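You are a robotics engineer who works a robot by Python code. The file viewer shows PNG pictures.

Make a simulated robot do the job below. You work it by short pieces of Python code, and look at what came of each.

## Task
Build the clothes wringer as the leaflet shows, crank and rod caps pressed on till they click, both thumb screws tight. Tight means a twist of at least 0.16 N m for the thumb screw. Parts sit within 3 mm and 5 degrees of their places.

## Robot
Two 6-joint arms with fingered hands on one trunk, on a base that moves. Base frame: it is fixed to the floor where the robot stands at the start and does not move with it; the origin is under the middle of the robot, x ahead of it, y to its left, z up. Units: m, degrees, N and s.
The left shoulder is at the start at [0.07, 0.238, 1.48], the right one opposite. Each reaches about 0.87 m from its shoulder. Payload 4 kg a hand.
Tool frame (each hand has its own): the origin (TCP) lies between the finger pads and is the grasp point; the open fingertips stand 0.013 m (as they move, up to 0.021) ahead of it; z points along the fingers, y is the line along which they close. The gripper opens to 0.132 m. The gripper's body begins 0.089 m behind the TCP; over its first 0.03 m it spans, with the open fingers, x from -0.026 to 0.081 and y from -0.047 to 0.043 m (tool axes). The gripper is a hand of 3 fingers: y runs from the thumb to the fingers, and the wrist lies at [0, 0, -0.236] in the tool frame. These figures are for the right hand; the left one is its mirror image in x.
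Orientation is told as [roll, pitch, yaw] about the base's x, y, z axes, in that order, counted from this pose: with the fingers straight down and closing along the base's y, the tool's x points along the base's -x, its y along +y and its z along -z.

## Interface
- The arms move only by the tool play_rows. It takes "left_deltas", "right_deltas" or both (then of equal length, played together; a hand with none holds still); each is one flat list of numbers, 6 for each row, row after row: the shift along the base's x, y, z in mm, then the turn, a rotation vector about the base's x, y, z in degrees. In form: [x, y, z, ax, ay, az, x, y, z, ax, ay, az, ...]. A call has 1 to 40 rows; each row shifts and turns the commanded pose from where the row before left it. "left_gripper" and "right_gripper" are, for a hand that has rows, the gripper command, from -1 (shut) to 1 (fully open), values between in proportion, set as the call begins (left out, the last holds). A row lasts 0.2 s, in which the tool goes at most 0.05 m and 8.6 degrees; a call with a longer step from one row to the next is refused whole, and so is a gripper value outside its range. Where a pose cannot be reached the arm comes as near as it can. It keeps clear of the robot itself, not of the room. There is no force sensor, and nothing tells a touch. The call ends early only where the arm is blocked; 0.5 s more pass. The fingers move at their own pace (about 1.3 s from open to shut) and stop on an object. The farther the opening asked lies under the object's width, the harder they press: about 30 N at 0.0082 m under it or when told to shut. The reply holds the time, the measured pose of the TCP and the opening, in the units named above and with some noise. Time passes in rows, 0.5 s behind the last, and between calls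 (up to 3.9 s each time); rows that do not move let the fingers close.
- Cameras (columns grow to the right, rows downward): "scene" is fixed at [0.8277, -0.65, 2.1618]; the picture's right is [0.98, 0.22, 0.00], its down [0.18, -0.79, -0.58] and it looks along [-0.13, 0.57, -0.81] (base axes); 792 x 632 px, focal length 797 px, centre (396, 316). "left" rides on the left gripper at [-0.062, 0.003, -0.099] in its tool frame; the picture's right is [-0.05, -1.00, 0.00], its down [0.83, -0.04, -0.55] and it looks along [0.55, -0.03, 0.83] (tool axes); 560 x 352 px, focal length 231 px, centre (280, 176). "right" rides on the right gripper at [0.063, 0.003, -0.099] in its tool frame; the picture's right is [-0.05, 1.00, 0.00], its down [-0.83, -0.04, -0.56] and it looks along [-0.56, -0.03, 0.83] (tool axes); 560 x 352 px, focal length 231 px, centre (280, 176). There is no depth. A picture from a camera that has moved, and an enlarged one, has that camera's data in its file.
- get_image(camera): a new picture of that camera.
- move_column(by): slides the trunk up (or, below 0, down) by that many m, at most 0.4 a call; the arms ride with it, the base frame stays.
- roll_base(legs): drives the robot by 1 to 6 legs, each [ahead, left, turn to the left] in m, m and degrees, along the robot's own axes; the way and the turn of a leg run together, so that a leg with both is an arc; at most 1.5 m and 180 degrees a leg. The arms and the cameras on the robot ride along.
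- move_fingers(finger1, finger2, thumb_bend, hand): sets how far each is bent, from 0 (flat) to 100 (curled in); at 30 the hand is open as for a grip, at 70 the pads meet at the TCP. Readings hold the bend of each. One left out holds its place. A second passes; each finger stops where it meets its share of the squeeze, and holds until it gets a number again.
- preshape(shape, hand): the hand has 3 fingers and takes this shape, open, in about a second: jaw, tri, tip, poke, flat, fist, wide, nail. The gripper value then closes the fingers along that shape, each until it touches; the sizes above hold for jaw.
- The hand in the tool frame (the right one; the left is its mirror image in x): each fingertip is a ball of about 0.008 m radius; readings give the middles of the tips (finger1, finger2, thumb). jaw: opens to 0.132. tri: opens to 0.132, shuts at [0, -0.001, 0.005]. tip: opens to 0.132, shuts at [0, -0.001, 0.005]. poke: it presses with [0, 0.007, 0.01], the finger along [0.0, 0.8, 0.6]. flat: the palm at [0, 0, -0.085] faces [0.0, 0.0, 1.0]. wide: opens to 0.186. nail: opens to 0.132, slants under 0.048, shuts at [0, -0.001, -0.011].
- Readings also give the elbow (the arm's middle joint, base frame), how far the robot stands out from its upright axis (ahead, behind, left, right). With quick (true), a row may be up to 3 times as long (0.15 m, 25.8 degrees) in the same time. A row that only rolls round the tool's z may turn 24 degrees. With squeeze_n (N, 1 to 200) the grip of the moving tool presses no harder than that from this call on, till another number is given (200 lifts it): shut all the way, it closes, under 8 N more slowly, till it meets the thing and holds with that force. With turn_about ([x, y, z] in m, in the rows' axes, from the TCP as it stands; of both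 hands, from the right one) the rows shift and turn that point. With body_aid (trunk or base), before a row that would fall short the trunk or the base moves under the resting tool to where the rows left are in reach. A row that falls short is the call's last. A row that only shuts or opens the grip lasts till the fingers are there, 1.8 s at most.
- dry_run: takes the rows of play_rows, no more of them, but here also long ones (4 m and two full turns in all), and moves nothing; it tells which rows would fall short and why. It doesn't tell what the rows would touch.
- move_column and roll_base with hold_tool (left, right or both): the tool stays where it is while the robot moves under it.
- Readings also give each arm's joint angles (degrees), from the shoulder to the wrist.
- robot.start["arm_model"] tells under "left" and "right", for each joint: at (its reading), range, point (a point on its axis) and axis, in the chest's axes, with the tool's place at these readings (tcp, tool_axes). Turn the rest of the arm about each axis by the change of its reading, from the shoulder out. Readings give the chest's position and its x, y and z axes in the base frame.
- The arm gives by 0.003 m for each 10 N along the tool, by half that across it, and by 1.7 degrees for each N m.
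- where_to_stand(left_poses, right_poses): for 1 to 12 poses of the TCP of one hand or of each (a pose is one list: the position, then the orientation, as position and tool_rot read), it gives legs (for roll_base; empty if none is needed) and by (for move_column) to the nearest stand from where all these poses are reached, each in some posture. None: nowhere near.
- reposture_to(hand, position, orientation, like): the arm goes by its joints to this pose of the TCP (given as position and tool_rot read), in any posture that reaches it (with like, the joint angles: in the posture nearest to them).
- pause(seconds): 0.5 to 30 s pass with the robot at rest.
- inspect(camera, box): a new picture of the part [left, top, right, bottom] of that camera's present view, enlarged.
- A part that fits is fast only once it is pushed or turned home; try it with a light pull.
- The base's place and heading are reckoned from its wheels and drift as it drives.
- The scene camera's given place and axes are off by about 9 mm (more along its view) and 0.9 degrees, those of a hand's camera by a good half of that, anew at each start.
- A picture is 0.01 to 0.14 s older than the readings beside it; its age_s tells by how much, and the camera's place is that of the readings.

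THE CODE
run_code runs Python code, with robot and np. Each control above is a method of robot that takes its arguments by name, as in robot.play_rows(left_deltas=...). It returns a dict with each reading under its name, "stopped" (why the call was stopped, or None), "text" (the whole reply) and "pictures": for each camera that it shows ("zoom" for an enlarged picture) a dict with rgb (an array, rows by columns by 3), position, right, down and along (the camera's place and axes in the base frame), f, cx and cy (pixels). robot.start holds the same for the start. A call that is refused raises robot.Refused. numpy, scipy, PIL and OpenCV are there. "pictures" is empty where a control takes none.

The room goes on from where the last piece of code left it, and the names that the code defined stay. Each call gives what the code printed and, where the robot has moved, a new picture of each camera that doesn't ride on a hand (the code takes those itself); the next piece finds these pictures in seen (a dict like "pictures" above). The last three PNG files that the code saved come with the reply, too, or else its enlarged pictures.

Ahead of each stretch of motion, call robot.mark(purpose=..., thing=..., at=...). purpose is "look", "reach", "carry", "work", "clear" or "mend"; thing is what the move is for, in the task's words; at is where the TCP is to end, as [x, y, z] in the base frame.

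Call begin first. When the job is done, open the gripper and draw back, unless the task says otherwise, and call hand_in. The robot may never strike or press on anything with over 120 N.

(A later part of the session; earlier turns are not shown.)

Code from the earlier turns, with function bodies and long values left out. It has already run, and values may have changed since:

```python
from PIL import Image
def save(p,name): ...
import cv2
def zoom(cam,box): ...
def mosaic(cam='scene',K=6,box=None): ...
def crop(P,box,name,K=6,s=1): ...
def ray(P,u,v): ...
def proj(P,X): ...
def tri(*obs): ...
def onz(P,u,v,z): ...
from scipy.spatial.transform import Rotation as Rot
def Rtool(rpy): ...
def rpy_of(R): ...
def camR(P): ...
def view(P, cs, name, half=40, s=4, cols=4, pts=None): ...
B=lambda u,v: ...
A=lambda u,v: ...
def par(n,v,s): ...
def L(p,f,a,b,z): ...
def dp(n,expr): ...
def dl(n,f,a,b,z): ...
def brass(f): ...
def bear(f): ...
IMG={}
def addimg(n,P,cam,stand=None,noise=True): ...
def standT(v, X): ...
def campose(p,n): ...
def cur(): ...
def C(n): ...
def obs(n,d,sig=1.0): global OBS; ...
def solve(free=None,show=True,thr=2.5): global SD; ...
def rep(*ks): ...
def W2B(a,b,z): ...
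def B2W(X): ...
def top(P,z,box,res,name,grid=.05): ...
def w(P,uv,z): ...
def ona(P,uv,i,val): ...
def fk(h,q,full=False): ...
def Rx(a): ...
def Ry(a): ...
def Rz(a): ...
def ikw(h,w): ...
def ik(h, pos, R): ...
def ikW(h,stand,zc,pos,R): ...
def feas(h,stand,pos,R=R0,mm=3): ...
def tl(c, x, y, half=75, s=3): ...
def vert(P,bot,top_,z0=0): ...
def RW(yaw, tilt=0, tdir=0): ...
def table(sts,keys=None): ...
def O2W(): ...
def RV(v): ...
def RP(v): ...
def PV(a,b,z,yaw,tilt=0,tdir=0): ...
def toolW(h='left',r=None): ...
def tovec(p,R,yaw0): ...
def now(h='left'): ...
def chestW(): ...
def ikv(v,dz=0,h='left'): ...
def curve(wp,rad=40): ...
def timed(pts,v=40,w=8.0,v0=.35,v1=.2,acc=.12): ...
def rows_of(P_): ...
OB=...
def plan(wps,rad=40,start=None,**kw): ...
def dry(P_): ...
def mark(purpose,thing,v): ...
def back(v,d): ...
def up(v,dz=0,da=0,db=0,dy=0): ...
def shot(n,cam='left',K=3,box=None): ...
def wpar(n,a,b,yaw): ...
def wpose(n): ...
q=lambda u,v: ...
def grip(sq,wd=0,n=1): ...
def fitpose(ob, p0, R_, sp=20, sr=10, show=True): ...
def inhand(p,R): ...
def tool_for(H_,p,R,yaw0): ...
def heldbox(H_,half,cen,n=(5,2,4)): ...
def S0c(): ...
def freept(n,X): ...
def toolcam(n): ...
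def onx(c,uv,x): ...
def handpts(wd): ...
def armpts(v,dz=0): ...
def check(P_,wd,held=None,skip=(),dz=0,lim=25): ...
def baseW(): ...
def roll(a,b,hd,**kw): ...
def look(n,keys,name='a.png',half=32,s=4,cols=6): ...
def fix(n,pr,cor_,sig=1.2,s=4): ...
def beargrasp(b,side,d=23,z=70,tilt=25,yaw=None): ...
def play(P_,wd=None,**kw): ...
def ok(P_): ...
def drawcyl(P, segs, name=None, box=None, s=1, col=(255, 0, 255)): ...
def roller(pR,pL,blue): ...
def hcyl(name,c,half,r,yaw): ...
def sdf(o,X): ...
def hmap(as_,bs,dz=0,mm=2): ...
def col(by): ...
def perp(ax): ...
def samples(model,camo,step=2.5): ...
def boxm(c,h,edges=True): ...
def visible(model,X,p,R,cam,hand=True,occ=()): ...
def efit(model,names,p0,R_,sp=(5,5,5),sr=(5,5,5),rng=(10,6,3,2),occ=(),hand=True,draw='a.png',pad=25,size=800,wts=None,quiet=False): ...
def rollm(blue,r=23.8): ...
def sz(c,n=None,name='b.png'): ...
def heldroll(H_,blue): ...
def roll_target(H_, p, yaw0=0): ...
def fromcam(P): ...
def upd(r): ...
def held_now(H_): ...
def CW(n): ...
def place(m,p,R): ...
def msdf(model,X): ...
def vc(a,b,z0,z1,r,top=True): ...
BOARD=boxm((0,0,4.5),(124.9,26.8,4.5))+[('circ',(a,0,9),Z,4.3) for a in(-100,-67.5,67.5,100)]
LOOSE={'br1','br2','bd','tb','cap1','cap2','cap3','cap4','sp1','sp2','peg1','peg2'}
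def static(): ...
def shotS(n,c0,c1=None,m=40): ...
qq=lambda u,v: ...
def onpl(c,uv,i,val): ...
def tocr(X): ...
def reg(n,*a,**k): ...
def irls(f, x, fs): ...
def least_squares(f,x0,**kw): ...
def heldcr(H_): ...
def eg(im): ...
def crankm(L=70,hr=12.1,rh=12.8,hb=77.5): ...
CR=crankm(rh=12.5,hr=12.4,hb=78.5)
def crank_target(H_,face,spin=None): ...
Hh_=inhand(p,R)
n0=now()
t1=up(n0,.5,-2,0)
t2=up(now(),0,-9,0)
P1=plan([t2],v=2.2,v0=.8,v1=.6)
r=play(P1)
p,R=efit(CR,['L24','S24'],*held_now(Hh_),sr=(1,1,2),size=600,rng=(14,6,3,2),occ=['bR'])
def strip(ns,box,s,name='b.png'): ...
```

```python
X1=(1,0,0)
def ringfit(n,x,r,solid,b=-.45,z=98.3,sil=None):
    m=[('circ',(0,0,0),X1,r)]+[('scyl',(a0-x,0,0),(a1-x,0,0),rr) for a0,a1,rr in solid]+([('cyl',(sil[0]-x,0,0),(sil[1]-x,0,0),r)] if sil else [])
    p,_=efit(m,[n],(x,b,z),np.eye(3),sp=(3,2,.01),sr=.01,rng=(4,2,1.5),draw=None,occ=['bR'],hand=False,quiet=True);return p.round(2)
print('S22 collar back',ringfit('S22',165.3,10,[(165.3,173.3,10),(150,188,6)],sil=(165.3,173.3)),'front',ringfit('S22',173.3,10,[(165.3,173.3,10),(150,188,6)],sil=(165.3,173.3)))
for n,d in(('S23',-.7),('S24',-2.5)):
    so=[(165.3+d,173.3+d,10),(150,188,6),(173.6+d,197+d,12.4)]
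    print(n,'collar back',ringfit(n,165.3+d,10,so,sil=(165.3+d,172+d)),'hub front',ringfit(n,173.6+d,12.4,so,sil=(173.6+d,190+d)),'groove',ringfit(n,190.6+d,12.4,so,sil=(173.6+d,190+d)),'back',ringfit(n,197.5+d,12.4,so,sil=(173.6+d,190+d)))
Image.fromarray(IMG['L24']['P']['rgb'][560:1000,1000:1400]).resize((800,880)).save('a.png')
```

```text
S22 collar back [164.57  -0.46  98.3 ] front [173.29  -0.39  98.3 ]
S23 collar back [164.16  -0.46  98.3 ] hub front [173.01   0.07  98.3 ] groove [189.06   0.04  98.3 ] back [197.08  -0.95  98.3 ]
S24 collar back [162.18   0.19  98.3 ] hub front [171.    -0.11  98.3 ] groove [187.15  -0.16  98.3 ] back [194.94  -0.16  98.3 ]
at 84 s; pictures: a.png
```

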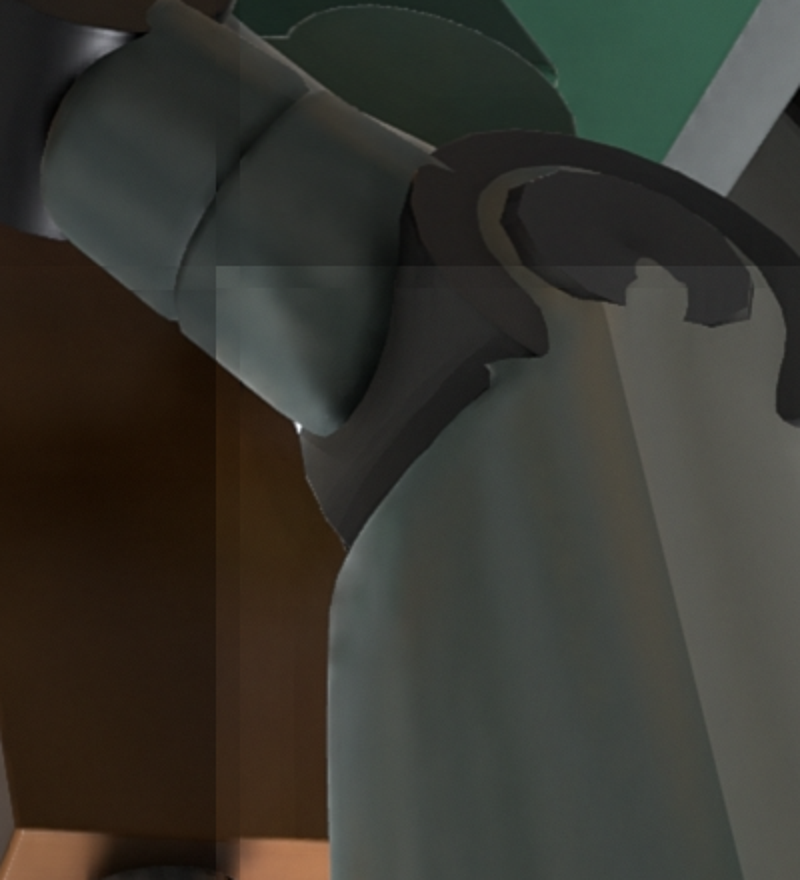

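```python
t2=up(now(),0,16,0);P1=plan([t2],v=3.5,v0=.8,v1=.5)
mark('work','crank',up(now(),0,8,0));r=play(P1)
z=sz((205,15,98),'S25',None);P=shot('L25');reg('L25',place(CR,*held_now(Hh_)))
p,R=efit(CR,['L25','S25'],*held_now(Hh_),sr=(1,1,2),draw=None,rng=(14,6,3,2),occ=['bR']);print(inhand(p,R)[0],R[:,0]);d=p[0]-173.6
so=[(165.3+d,173.3+d,10),(150,188,6),(173.6+d,197+d,12.4)]
print('collar back',ringfit('S25',164.8+d,10,so,sil=(165.3+d,172+d)),'hub front',ringfit('S25',173.6+d,12.4,so,sil=(173.6+d,190+d)))
strip(['S24','S25'],[200,130,400,380],4)
```

```text
at [220.3  68.4 101.7  -0.2   2.4  -0.2] err [-12.6  -1.7  -4.    0.3   1.4   0.5] grip 0.02 t 85.9 zc 1.4229
reg L25 tcp true-nominal [-0.51  2.25  0.31] rot [ 0.02 -0.01 -0.05]
fit [172.76   0.48  97.4 ] rot [-1.45 -1.82  0.09] sd [0.12 0.11 0.28 0.4  0.46 0.11] med px [(44, 0.33), (110, 0.9)]
[ 46.4974 -70.3913   6.3562] [-0.9997 -0.0007 -0.0228]
collar back [163.65   0.52  98.3 ] hub front [172.43   0.17  98.3 ]
at 86 s; pictures: scene, b.png
```

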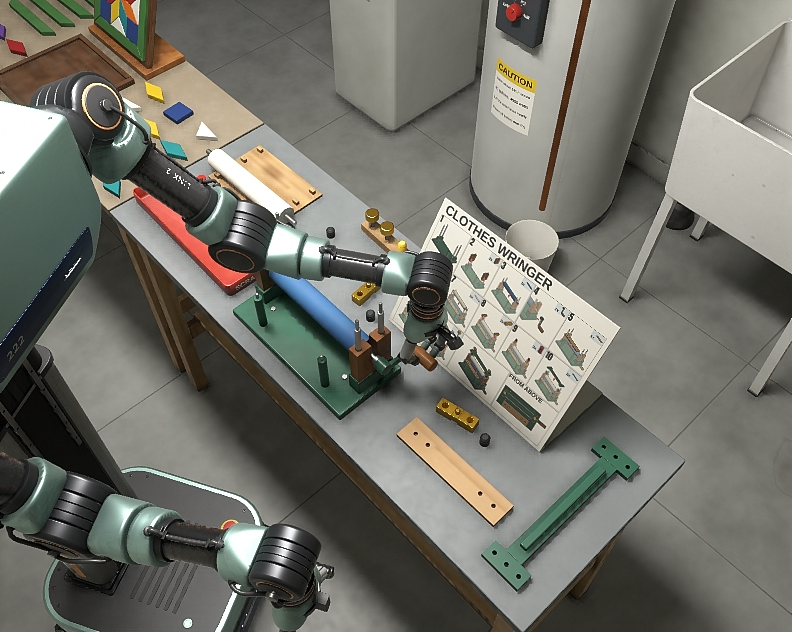

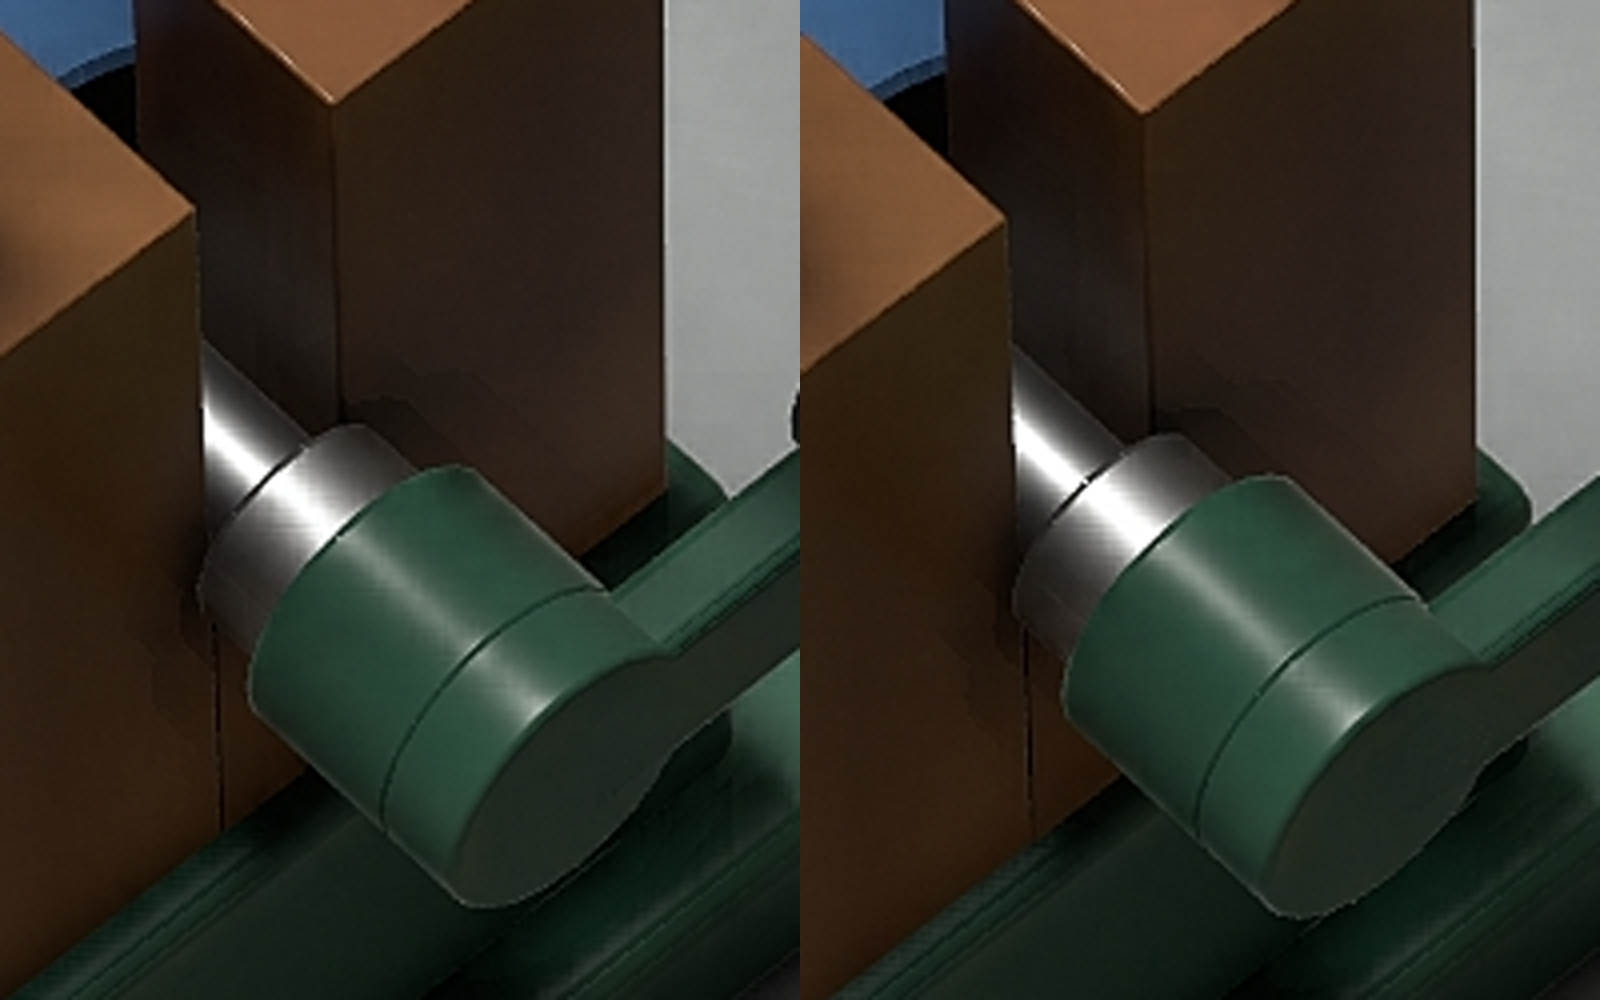

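```python
n0=now();mark('clear','crank',up(n0,25,0,0))
P1=np.vstack([plan([up(n0,0,-4,0)],v=3)]);r=play(P1)
n0=now();r=play(np.vstack([[n0],plan([up(n0,25)],v=12)]),wd=48)
z=sz((215,15,70),'S26')
```

```text
at [220.5  69.2 103.6  -0.3   2.   -0.5] err [ 4.8 -1.5  1.6 -0.1 -0.5 -0.3] grip 0.02 t 87.0 zc 1.4222
at [220.   68.3 128.1  -0.3   2.1  -0.3] err [-0.6 -0.9 -0.5  0.   0.1  0.2] grip 0.0485 t 89.6 zc 1.4222
at 90 s; pictures: scene, b.png
```

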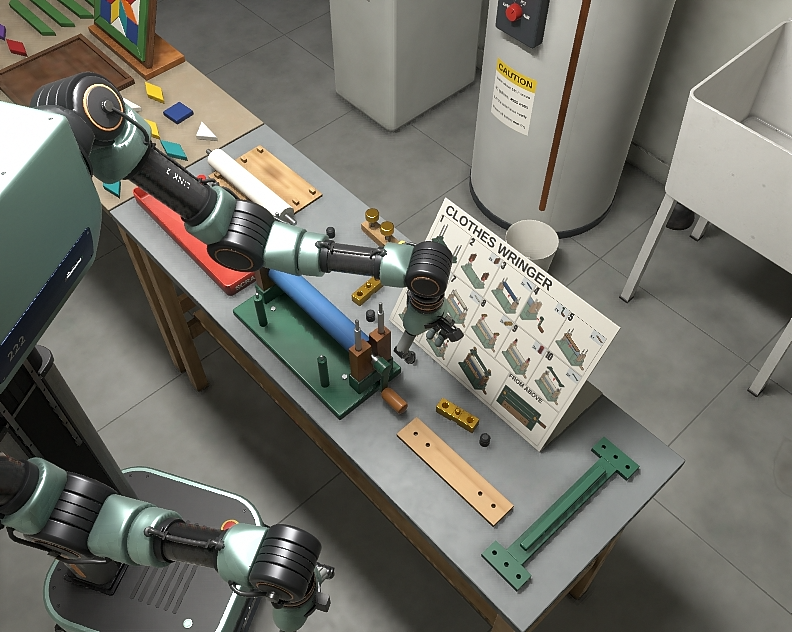

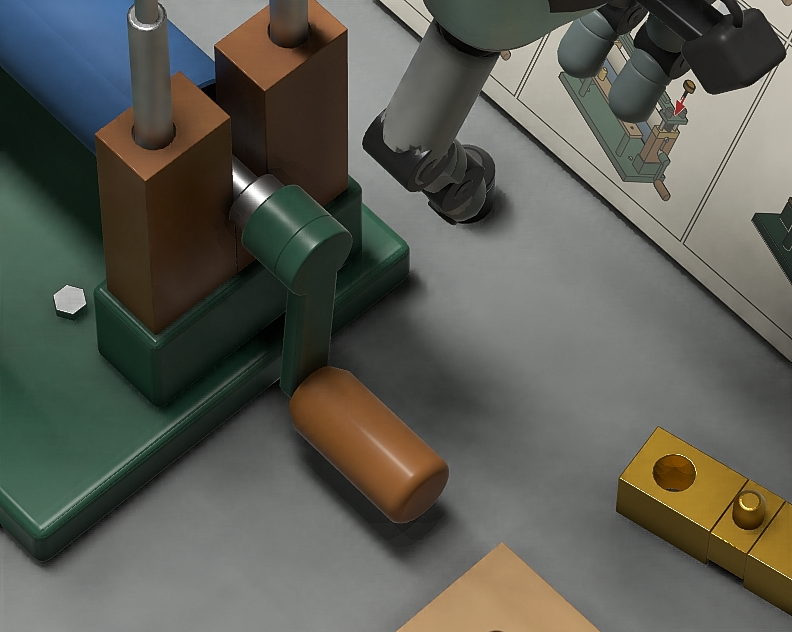

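```python
z=sz((215,15,70),'S26',None);Rdown=np.array([[-1,0,0],[0,0,1],[0,1,0.]]).T;Rdown=np.stack([[-1,0,0],[0,0,1],[0,1,0.]],1)
pcr,Rcr=efit(CR,['S26'],(172.5,0,98.3),Rdown,sp=(2,1,.01),sr=(10,.1,.1),rng=(20,10,4,2),draw=None,occ=['bR'],hand=False)
hcyl('crank',(224,-5,28.3),27,13,0);OB['crankarm']=((190,0,65),(14,13,46),0)
b=wpose('bd');print(b);g=PV(b[0],b[1],12.5,b[2]);pre=up(g,30)
P1=plan([PV(300,35,200,0),up(pre,205)],rad=80);check(P1,72)
check(plan([g],start=pre),72,dz=-.205);print(ikv(g,-.205));check(plan([up(pre,.1)],start=pre),72,dz=-.205,lim=60);print(ok(P1))
```

```text
fit [172.83  -0.29  98.3 ] rot [-5.5  -0.15 -0.14] sd [0.12 0.14 0.03 0.21 0.17 0.25] med px [(142, 0.92)]
[397.0032 -17.4349   0.6542]
rows 9 clear {'crankarm': (14, 0.0, 24)} | joint margin 12.9 at 9 [ 55.  -6.  42.  -3. -96.  65.] q7 [55, 60, 65]
rows 3 clear {'board': (7, 2.7, 12), 'table': (-1, 3.0, 0), 'cap4': (21, 3.0, 2)} | joint margin 6.8 at 3 [ 55.  -6.  36.  -3. -90.  65.] q7 [65, 65, 65]
(array([ 54.8977,  -5.5106,  35.5531,  -3.2068, -90.417 ,  65.3788]), np.float64(6.776118796030417))
rows 1 clear {'table': (29, 0.0, 0), 'board': (24, 0.0, 12), 'br2': (35, 0.0, 0), 'rodRF': (48, 1.0, 'arm'), 'cap4': (28, 0.0, 0)} | joint margin 12.9 at 0 [ 55.  -6.  42.  -3. -96.  65.] q7 [65, 65, 65]
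True
at 90 s; pictures: scene, 629_zoom.png
```

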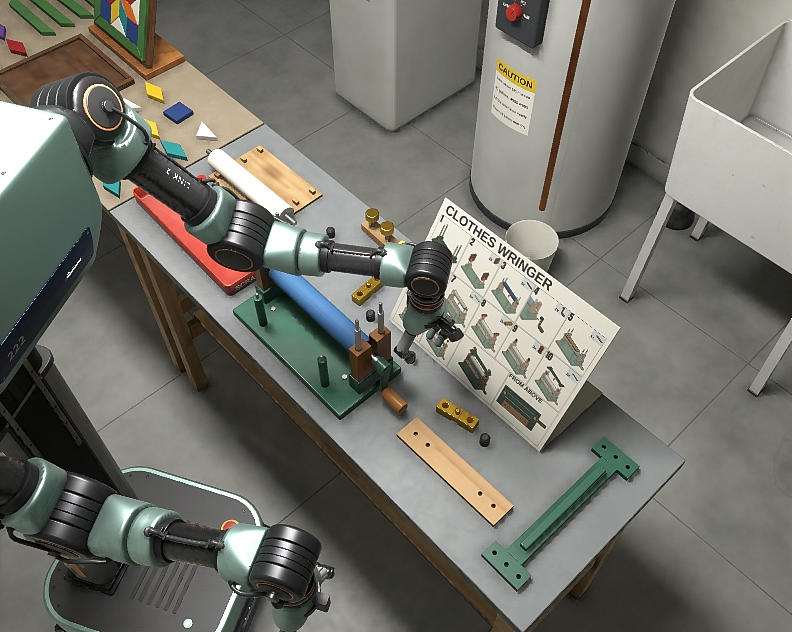

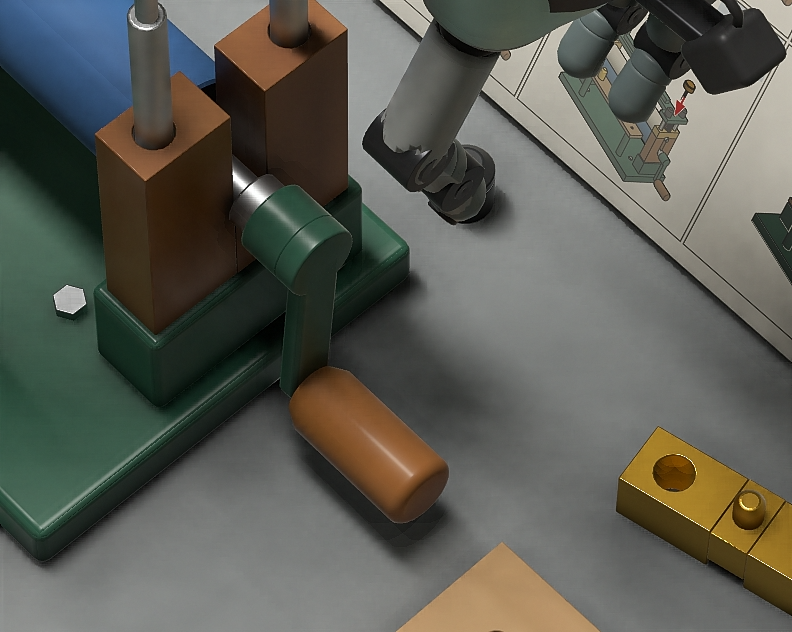

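```python
mark('reach','feed board',pre);r=play(P1,wd=72);r=col(-.205)
P=shot('L27');save(P,'c.png');reg('L27',draw=None);print(now())
```

```text
at [397.3 -17.2 247.4   0.7  -0.2  -0.3] err [ 0.3  0.2 -0.1  0.  -0.2 -0.3] grip 0.0705 t 92.5 zc 1.424
col -0.205 [397.  -17.7  44.3   0.7  -0.2  -0.2] zc 1.2174 t 95.7
reg L27 tcp true-nominal [-0.73  1.14 -0.25] rot [0.04 0.01 0.  ]
[396.2512 -16.6054  44.024    0.7491  -0.2346  -0.2844]
at 96 s; pictures: scene, c.png
```

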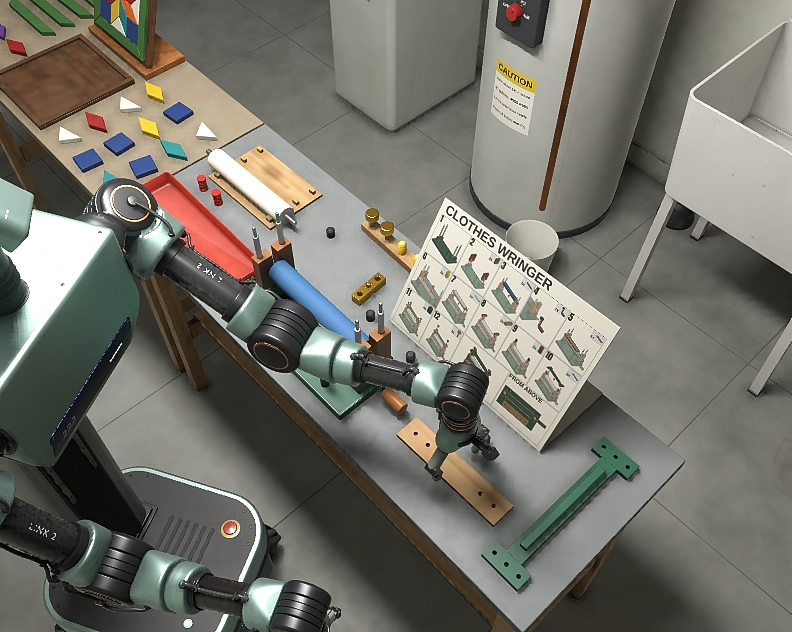

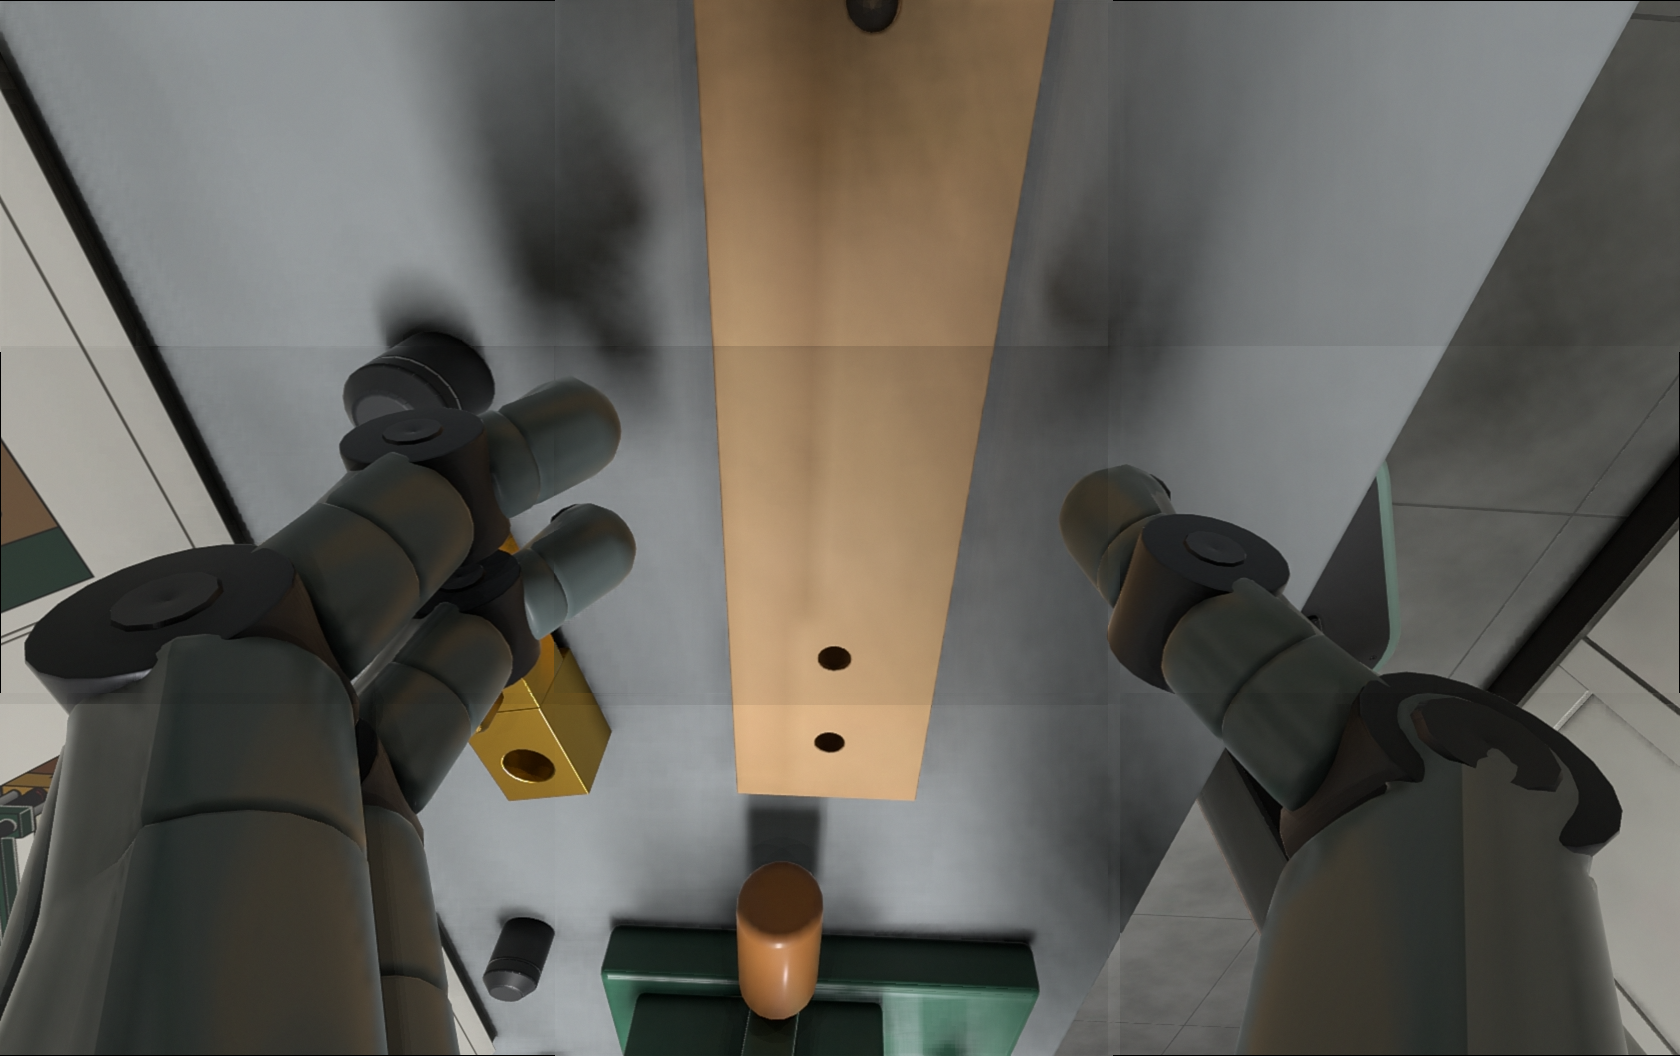

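```python
P1=plan([up(g,12),g],rad=10,v=12,v1=.15);mark('reach','feed board',g);r=play(P1)
P=shot('L28');reg('L28');print(now(),r['left_fingertips'],r['left_bend'])
r=grip(15);P=shot('L29');save(P,'c.png');z=sz((397,-17,10),'S29');LOOSE.discard('bd');reg('L29',place(BOARD,np.array([b[0],b[1],0]),Rz(b[2])));print(now())
p,R=efit(BOARD,['L29','S29'],(b[0],b[1],0),Rz(b[2]),draw=None);Hh_=inhand(p,R);print(Hh_[0])
```

```text
at [397.7 -17.3  11.2   0.7   0.3   0. ] err [ 0.7  0.1 -1.3  0.1  0.3  0. ] grip 0.0705 t 97.5 zc 1.2174
reg L28 tcp true-nominal [-0.42  0.22 -0.02] rot [ 0.03 -0.    0.  ]
[397.2493 -17.102   11.1278   0.7263   0.2672  -0.0067] [[-0.0127, 0.0441, 0.0058], [0.0115, 0.0451, 0.005], [-0.001, -0.0448, 0.004]] [49.0, 48.0, 48.0]
grip 0.0488 [55.0, 55.0, 55.0] [[-0.0122, 0.0333, 0.0052], [0.0119, 0.0319, 0.0047], [0.0002, -0.0325, 0.0032]] t 99.2 [397.5 -17.   11.4   0.7   0.3  -0. ]
reg L29 tcp true-nominal [-0.4   0.19  0.52] rot [ 0.    0.02 -0.01]
[397.0751 -16.8161  11.8897   0.7106   0.3021  -0.0228]
fit [397.06 -16.62   0.97] rot [ 0.09 -0.1   0.07] sd [0.06 0.05 0.12 0.28 0.06 0.03] med px [(115, 0.52), (226, 0.22)]
[-0.0486  0.194  10.9182]
at 99 s; pictures: scene, c.png, b.png
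```

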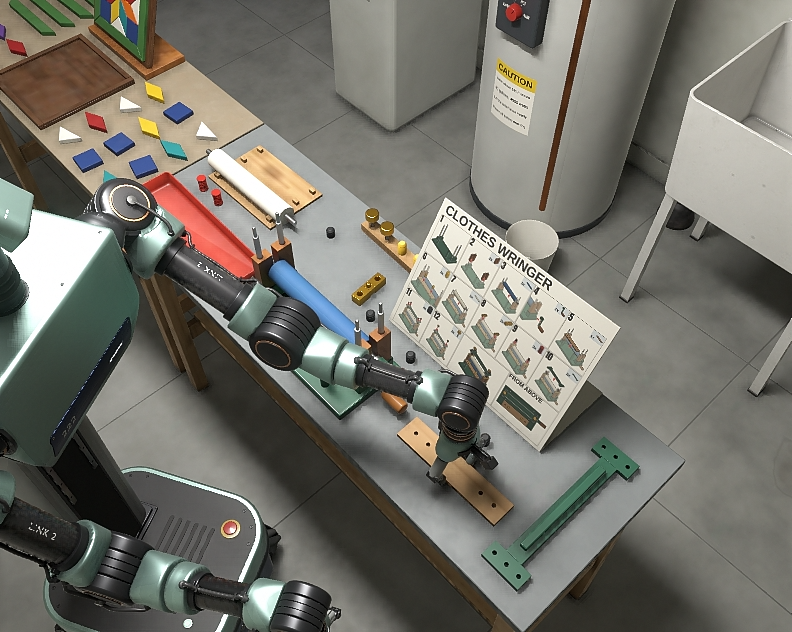

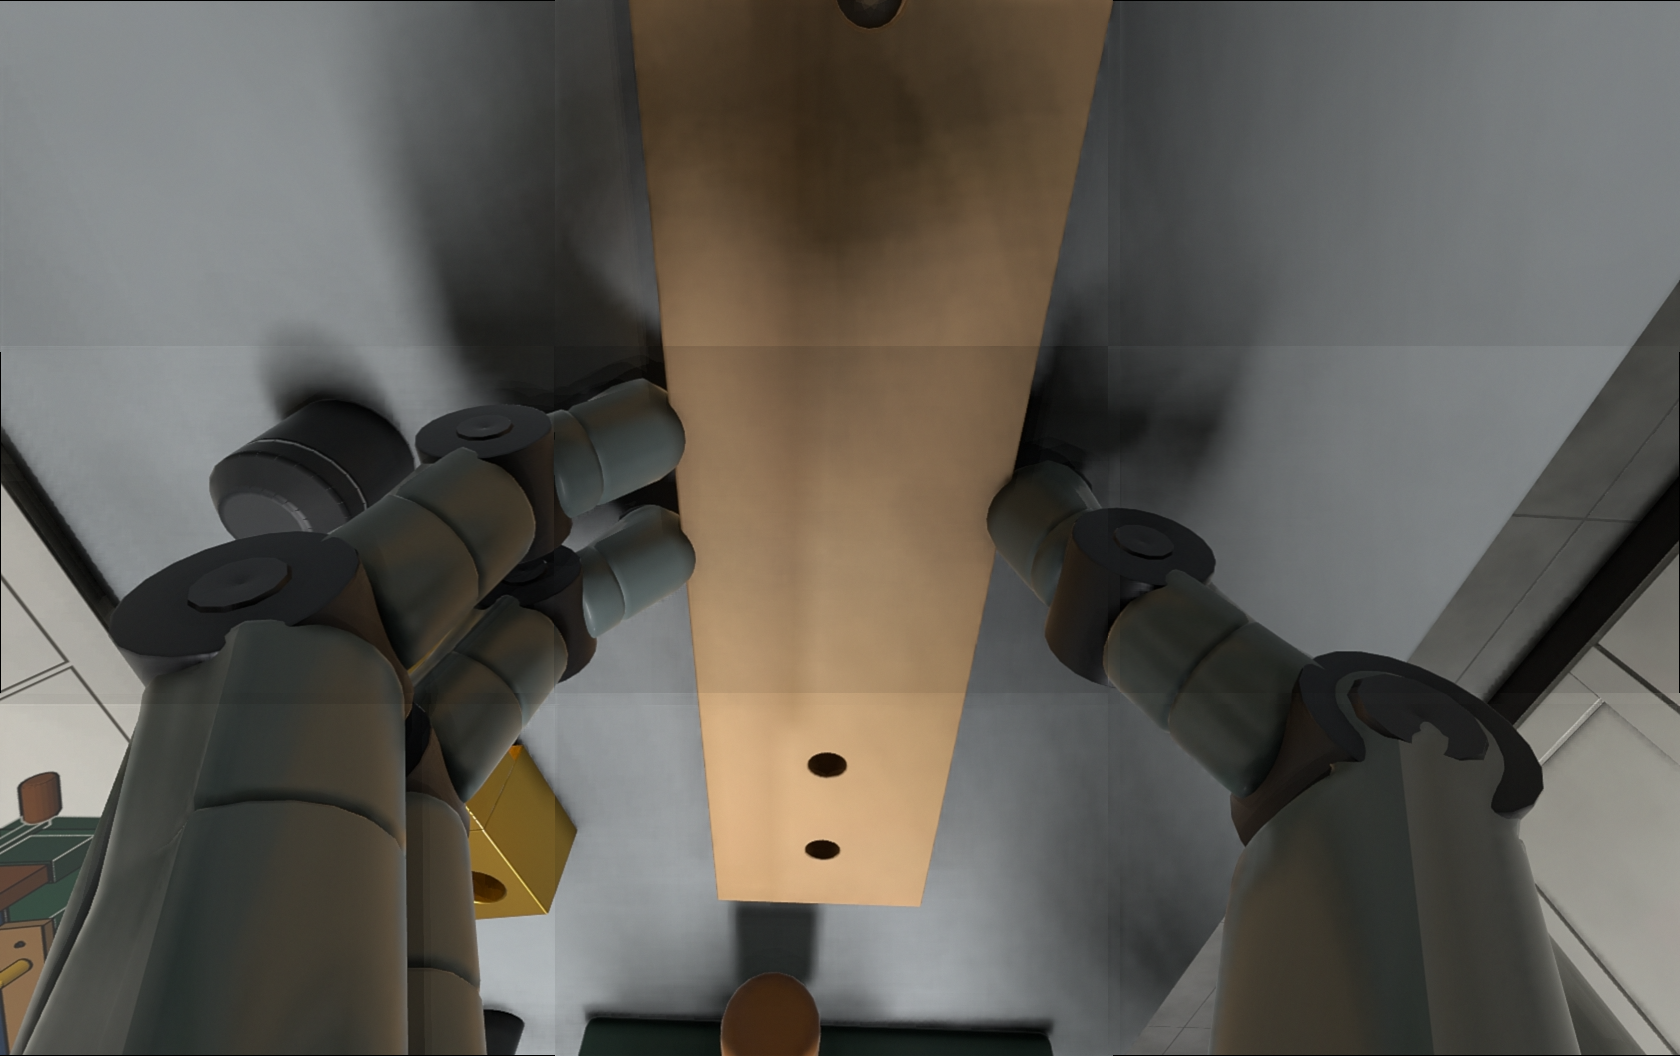

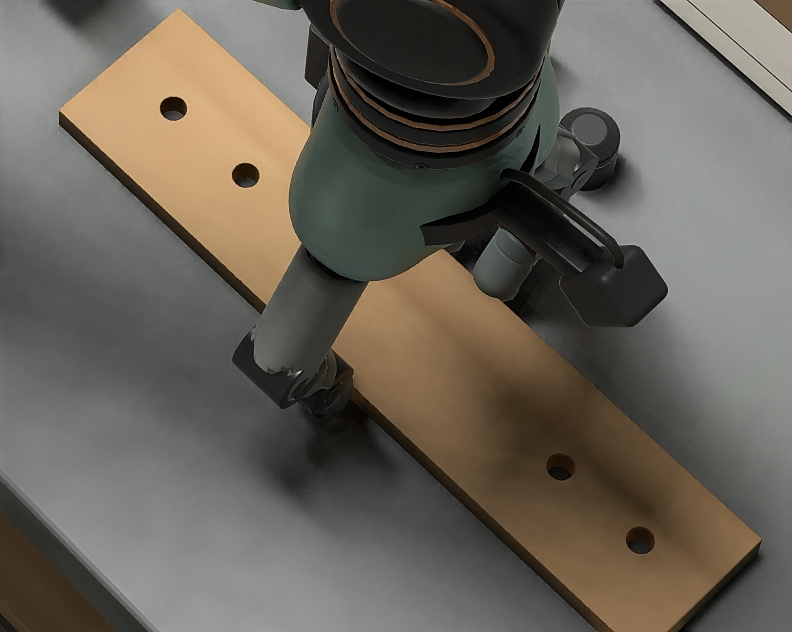

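```python
mark('carry','feed board',up(now(),205));r=col(.205);del OB['board']
P=shot('L30');z=sz((397,-17,215),'S30',None);reg('L30',place(BOARD,*held_now(Hh_)))
p,R=efit(BOARD,['L30','S30'],*held_now(Hh_),draw='a.png',size=600);Hh_=inhand(p,R);print(Hh_[0],Rot.from_matrix(R).as_rotvec(degrees=True))
held=heldbox(Hh_,(125,27,4.5),(0,0,4.5),(11,2,2));pb_=cur()['pb']*1000;print(pb_,cur()['zpost'],cur()['zpin'])
tgt=tool_for(Hh_,(0,pb_,126),np.eye(3),0)
P1=plan([PV(290,-112,190,0),PV(70,-112,165,0),up(tgt,18),tgt],rad=[100,50,12],v=36);check(P1,49,held);print([None if q is None else q.round(0).tolist()[:2] for q,m in map(ikv,P1)]);print(ok(P1))
```

```text
col 0.205 [398.4 -16.9 214.9   0.7   0.2   0.1] zc 1.4221 t 102.3
reg L30 tcp true-nominal [-1.47 -0.    1.35] rot [ 0.05  0.03 -0.04]
fit [396.45 -16.91 204.67] rot [ 0.61  0.28 -0.  ] sd [0.06 0.05 0.1  0.28 0.05 0.03] med px [(120, 0.53), (205, 0.26)]
[ 0.4488  0.0397 11.5939] [0.5958 0.1334 0.7193]
-77.75545228041683 0.10779303855777013 0.11873274758477691
rows 16 clear {'rodRF': (18, 9.3, 19), 'bR': (14, 14.3, 91), 'bL': (16, 16.0, 71), 'postL': (19, 16.0, 51), 'postR': (19, 16.0, 67), 'blue': (24, 16.0, 12)} | joint margin 3.1 at 9 [   0.   -5.  112.   -5. -112.   58.] q7 [65, 58, 77]
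[[56.0, -5.0], [50.0, -6.0], [44.0, -7.0], [36.0, -8.0], [29.0, -10.0], [23.0, -11.0], [17.0, -11.0], [11.0, -10.0], [5.0, -8.0], [0.0, -5.0], [-5.0, -0.0], [-10.0, 5.0], [-15.0, 14.0], [-19.0, 22.0], [-23.0, 30.0], [-24.0, 32.0], [-25.0, 31.0]]
left hand would fall short: row 6 (row 6: the arm would meet the robot's body; short by 0.015 m and 0.0 degrees; another posture of the arm reaches the last pose; with body_aid the robot looks for a place from which the rows are in reach)
left fingertips at the last pose, as now bent (base frame): [[0.469, 0.221, 0.916], [0.449, 0.235, 0.916], [0.421, 0.174, 0.918]]
False
at 102 s; pictures: scene, a.png
```

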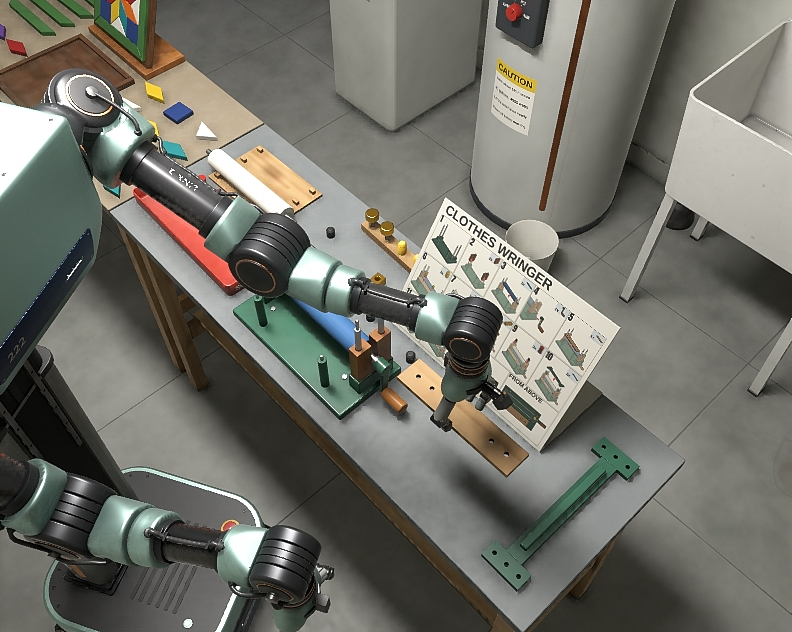

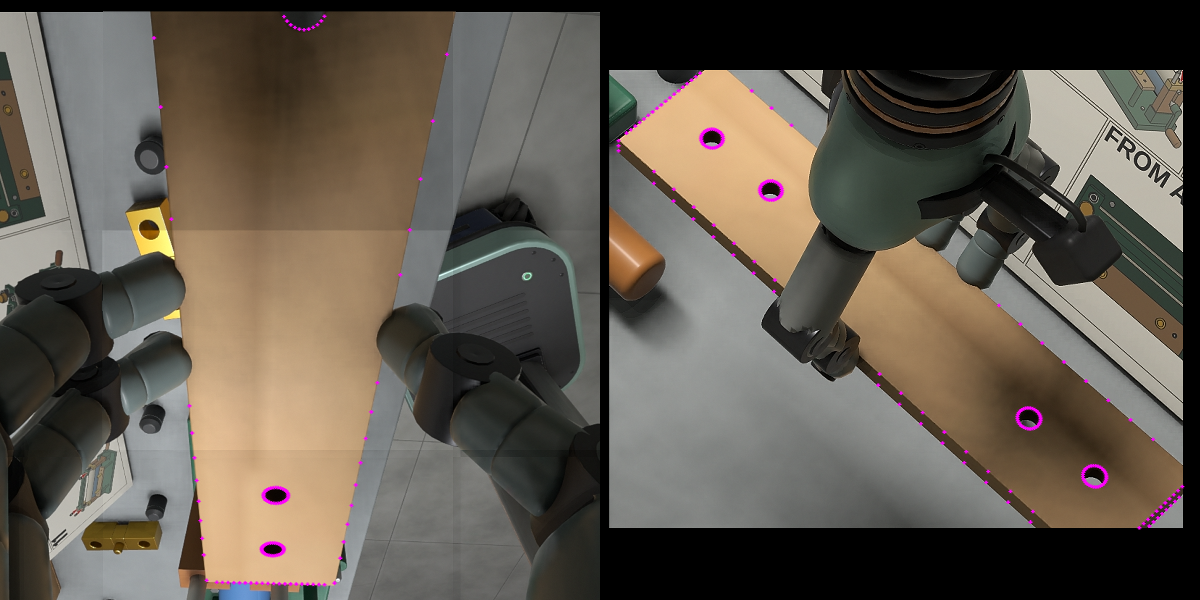

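```python
P1=plan([PV(290,-80,195,0),PV(170,-110,180,0,2,90),PV(55,-108,162,0),up(tgt,16),tgt],rad=[80,60,45,12],v=36);check(P1,49,held);print([None if q is None else q.round(0).tolist()[:2] for q,m in map(ikv,P1)])
if ok(P1):
    mark('carry','feed board',tgt);r=play(P1)
    P=shot('L31');save(P,'c.png');z=shotS('S31',(-125,-78,125),(125,-78,125),22);reg('L31',place(BOARD,*held_now(Hh_)))
    p,R=efit(BOARD,['L31','S31'],*held_now(Hh_),size=900);print(inhand(p,R)[0],Rot.from_matrix(R).as_rotvec(degrees=True))
```

```text
rows 15 clear {'rodRF': (11, 8.0, 7), 'bR': (14, 13.3, 91), 'bL': (16, 15.0, 71), 'postL': (19, 15.0, 51), 'postR': (19, 15.0, 67), 'blue': (24, 15.0, 12)} | joint margin 1.8 at 8 [   3.   -3.  109.   -2. -113.   60.] q7 [65, 60, 77]
[[56.0, -5.0], [49.0, -6.0], [42.0, -6.0], [35.0, -7.0], [28.0, -8.0], [21.0, -8.0], [15.0, -7.0], [9.0, -6.0], [3.0, -3.0], [-3.0, 0.0], [-9.0, 5.0], [-14.0, 12.0], [-19.0, 20.0], [-22.0, 28.0], [-24.0, 32.0], [-25.0, 31.0]]
at [  1.2 -78.3 137.2  -0.1   0.2   0.9] err [ 0.7 -0.6 -0.4 -0.1  0.   0.3] grip 0.0487 t 106.3 zc 1.4218
reg L31 tcp true-nominal [0.54 0.89 0.6 ] rot [ 0.02 -0.02 -0.01]
fit [  1.34 -77.46 125.73] rot [ 0.18  0.09 -0.01] sd [0.06 0.04 0.08 0.26 0.03 0.03] med px [(123, 0.5), (188, 0.26)]
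[ 0.3459  0.1142 12.0668] [-0.0718  0.1023 -0.1141]
at 106 s; pictures: scene, c.png, a.png
```

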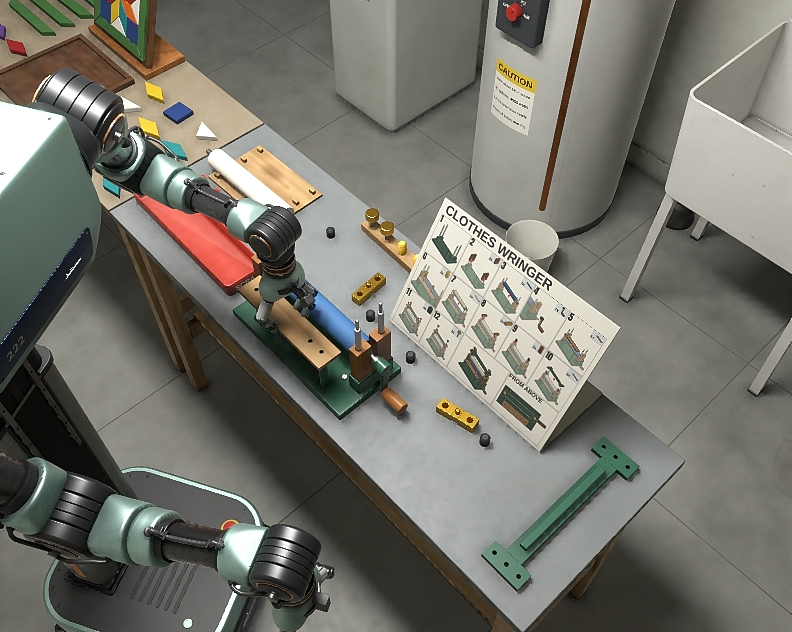

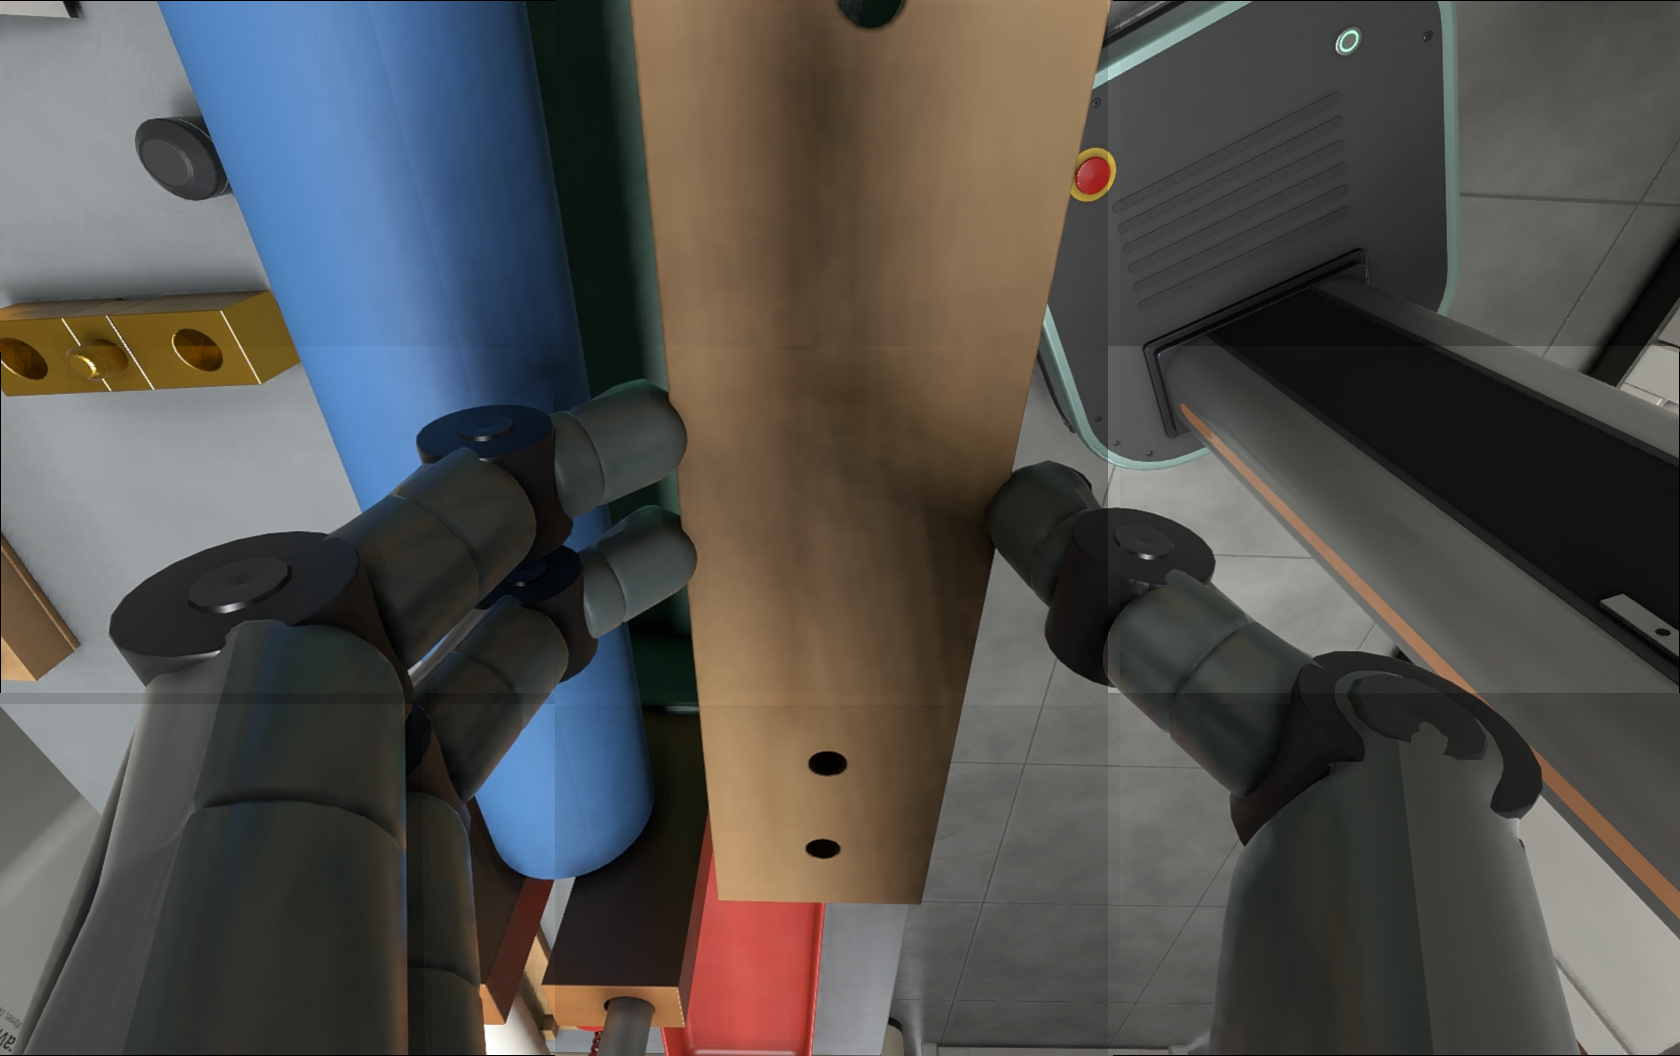

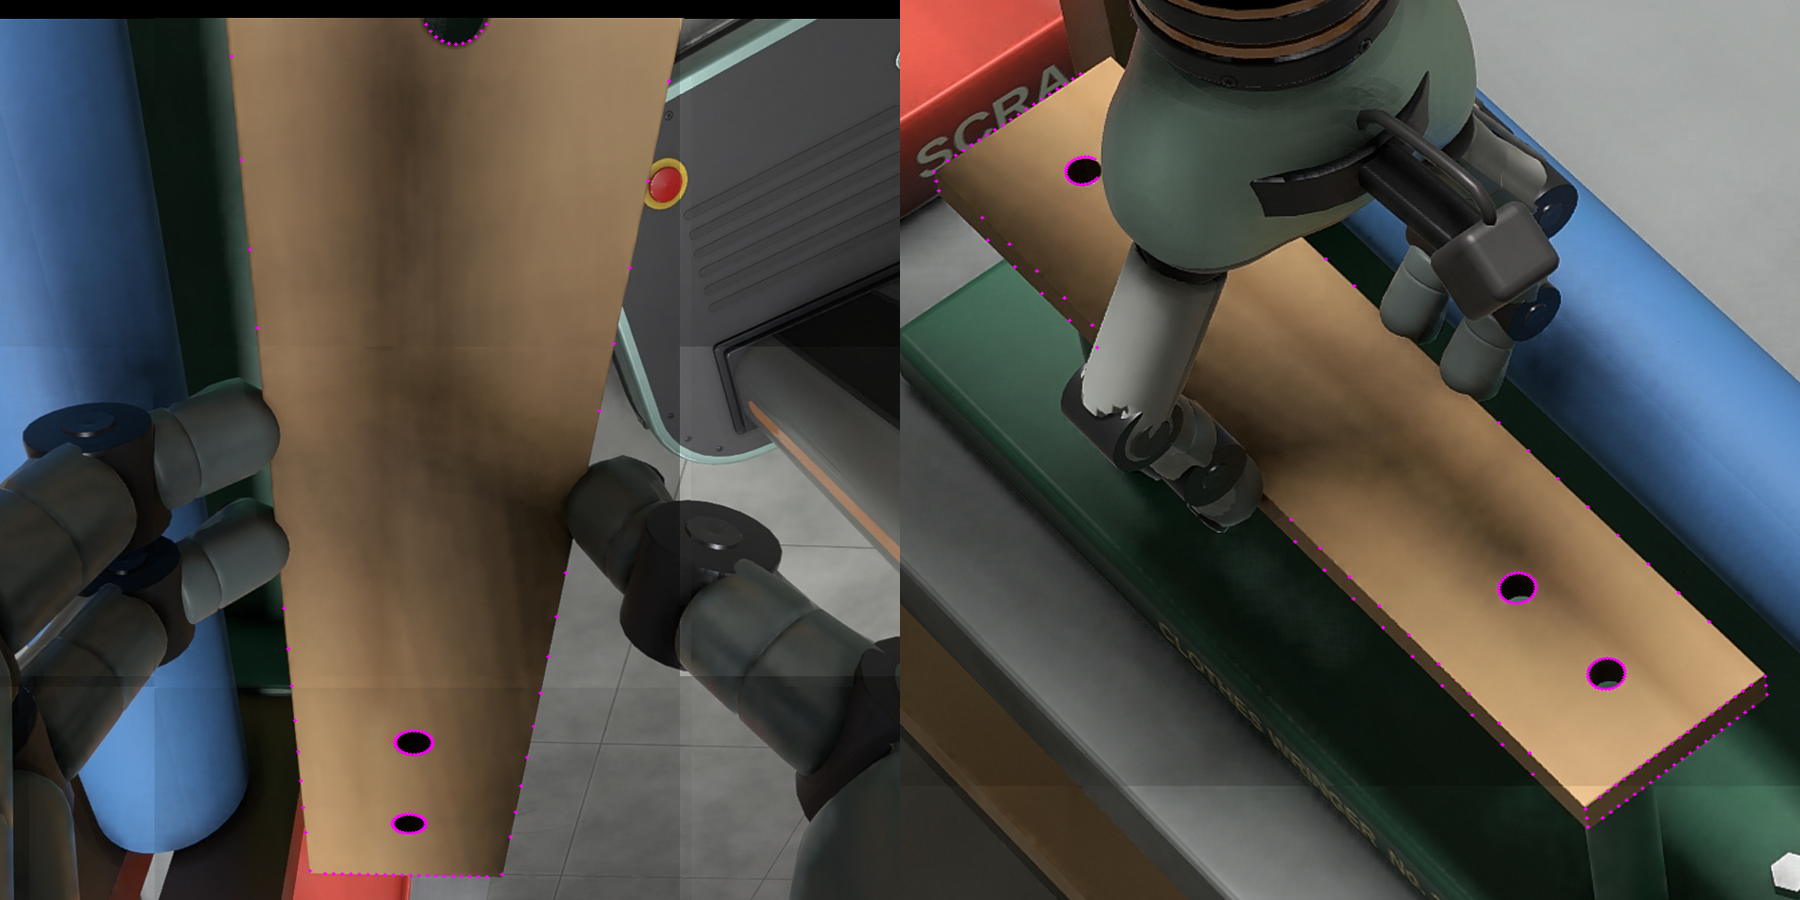

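```python
Hh_=inhand(p,R);t1=tool_for(Hh_,(0,pb_,122.5),np.eye(3),0);t2=tool_for(Hh_,(0,pb_,107.6),np.eye(3),0)
P1=np.vstack([np.linspace(now(),t1,3),plan([t2],start=t1,v=3.5,v0=.8,v1=.5)[1:]])
mark('carry','feed board',t2);r=play(P1)
P=shot('L32');z=shotS('S32',(-125,-78,115),(125,-78,115),22);reg('L32',place(BOARD,*held_now(Hh_)))
p,R=efit(BOARD,['L32','S32'],*held_now(Hh_),size=700);print(inhand(p,R)[0],Rot.from_matrix(R).as_rotvec(degrees=True))
```

```text
at [ -0.7 -78.6 119.8   0.   -0.2   0.7] err [-1.1 -0.9  0.2  0.  -0.2 -0.2] grip 0.0487 t 108.4 zc 1.4218
reg L32 tcp true-nominal [1.06 0.82 0.72] rot [ 0.01 -0.   -0.02]
fit [ -0.16 -77.85 108.57] rot [ 0.2   0.18 -0.09] sd [0.07 0.05 0.09 0.26 0.04 0.03] med px [(120, 0.48), (190, 0.23)]
[ 0.5337  0.0282 11.9735] [ 0.3891 -0.0339 -0.0865]
at 108 s; pictures: scene, a.png
```

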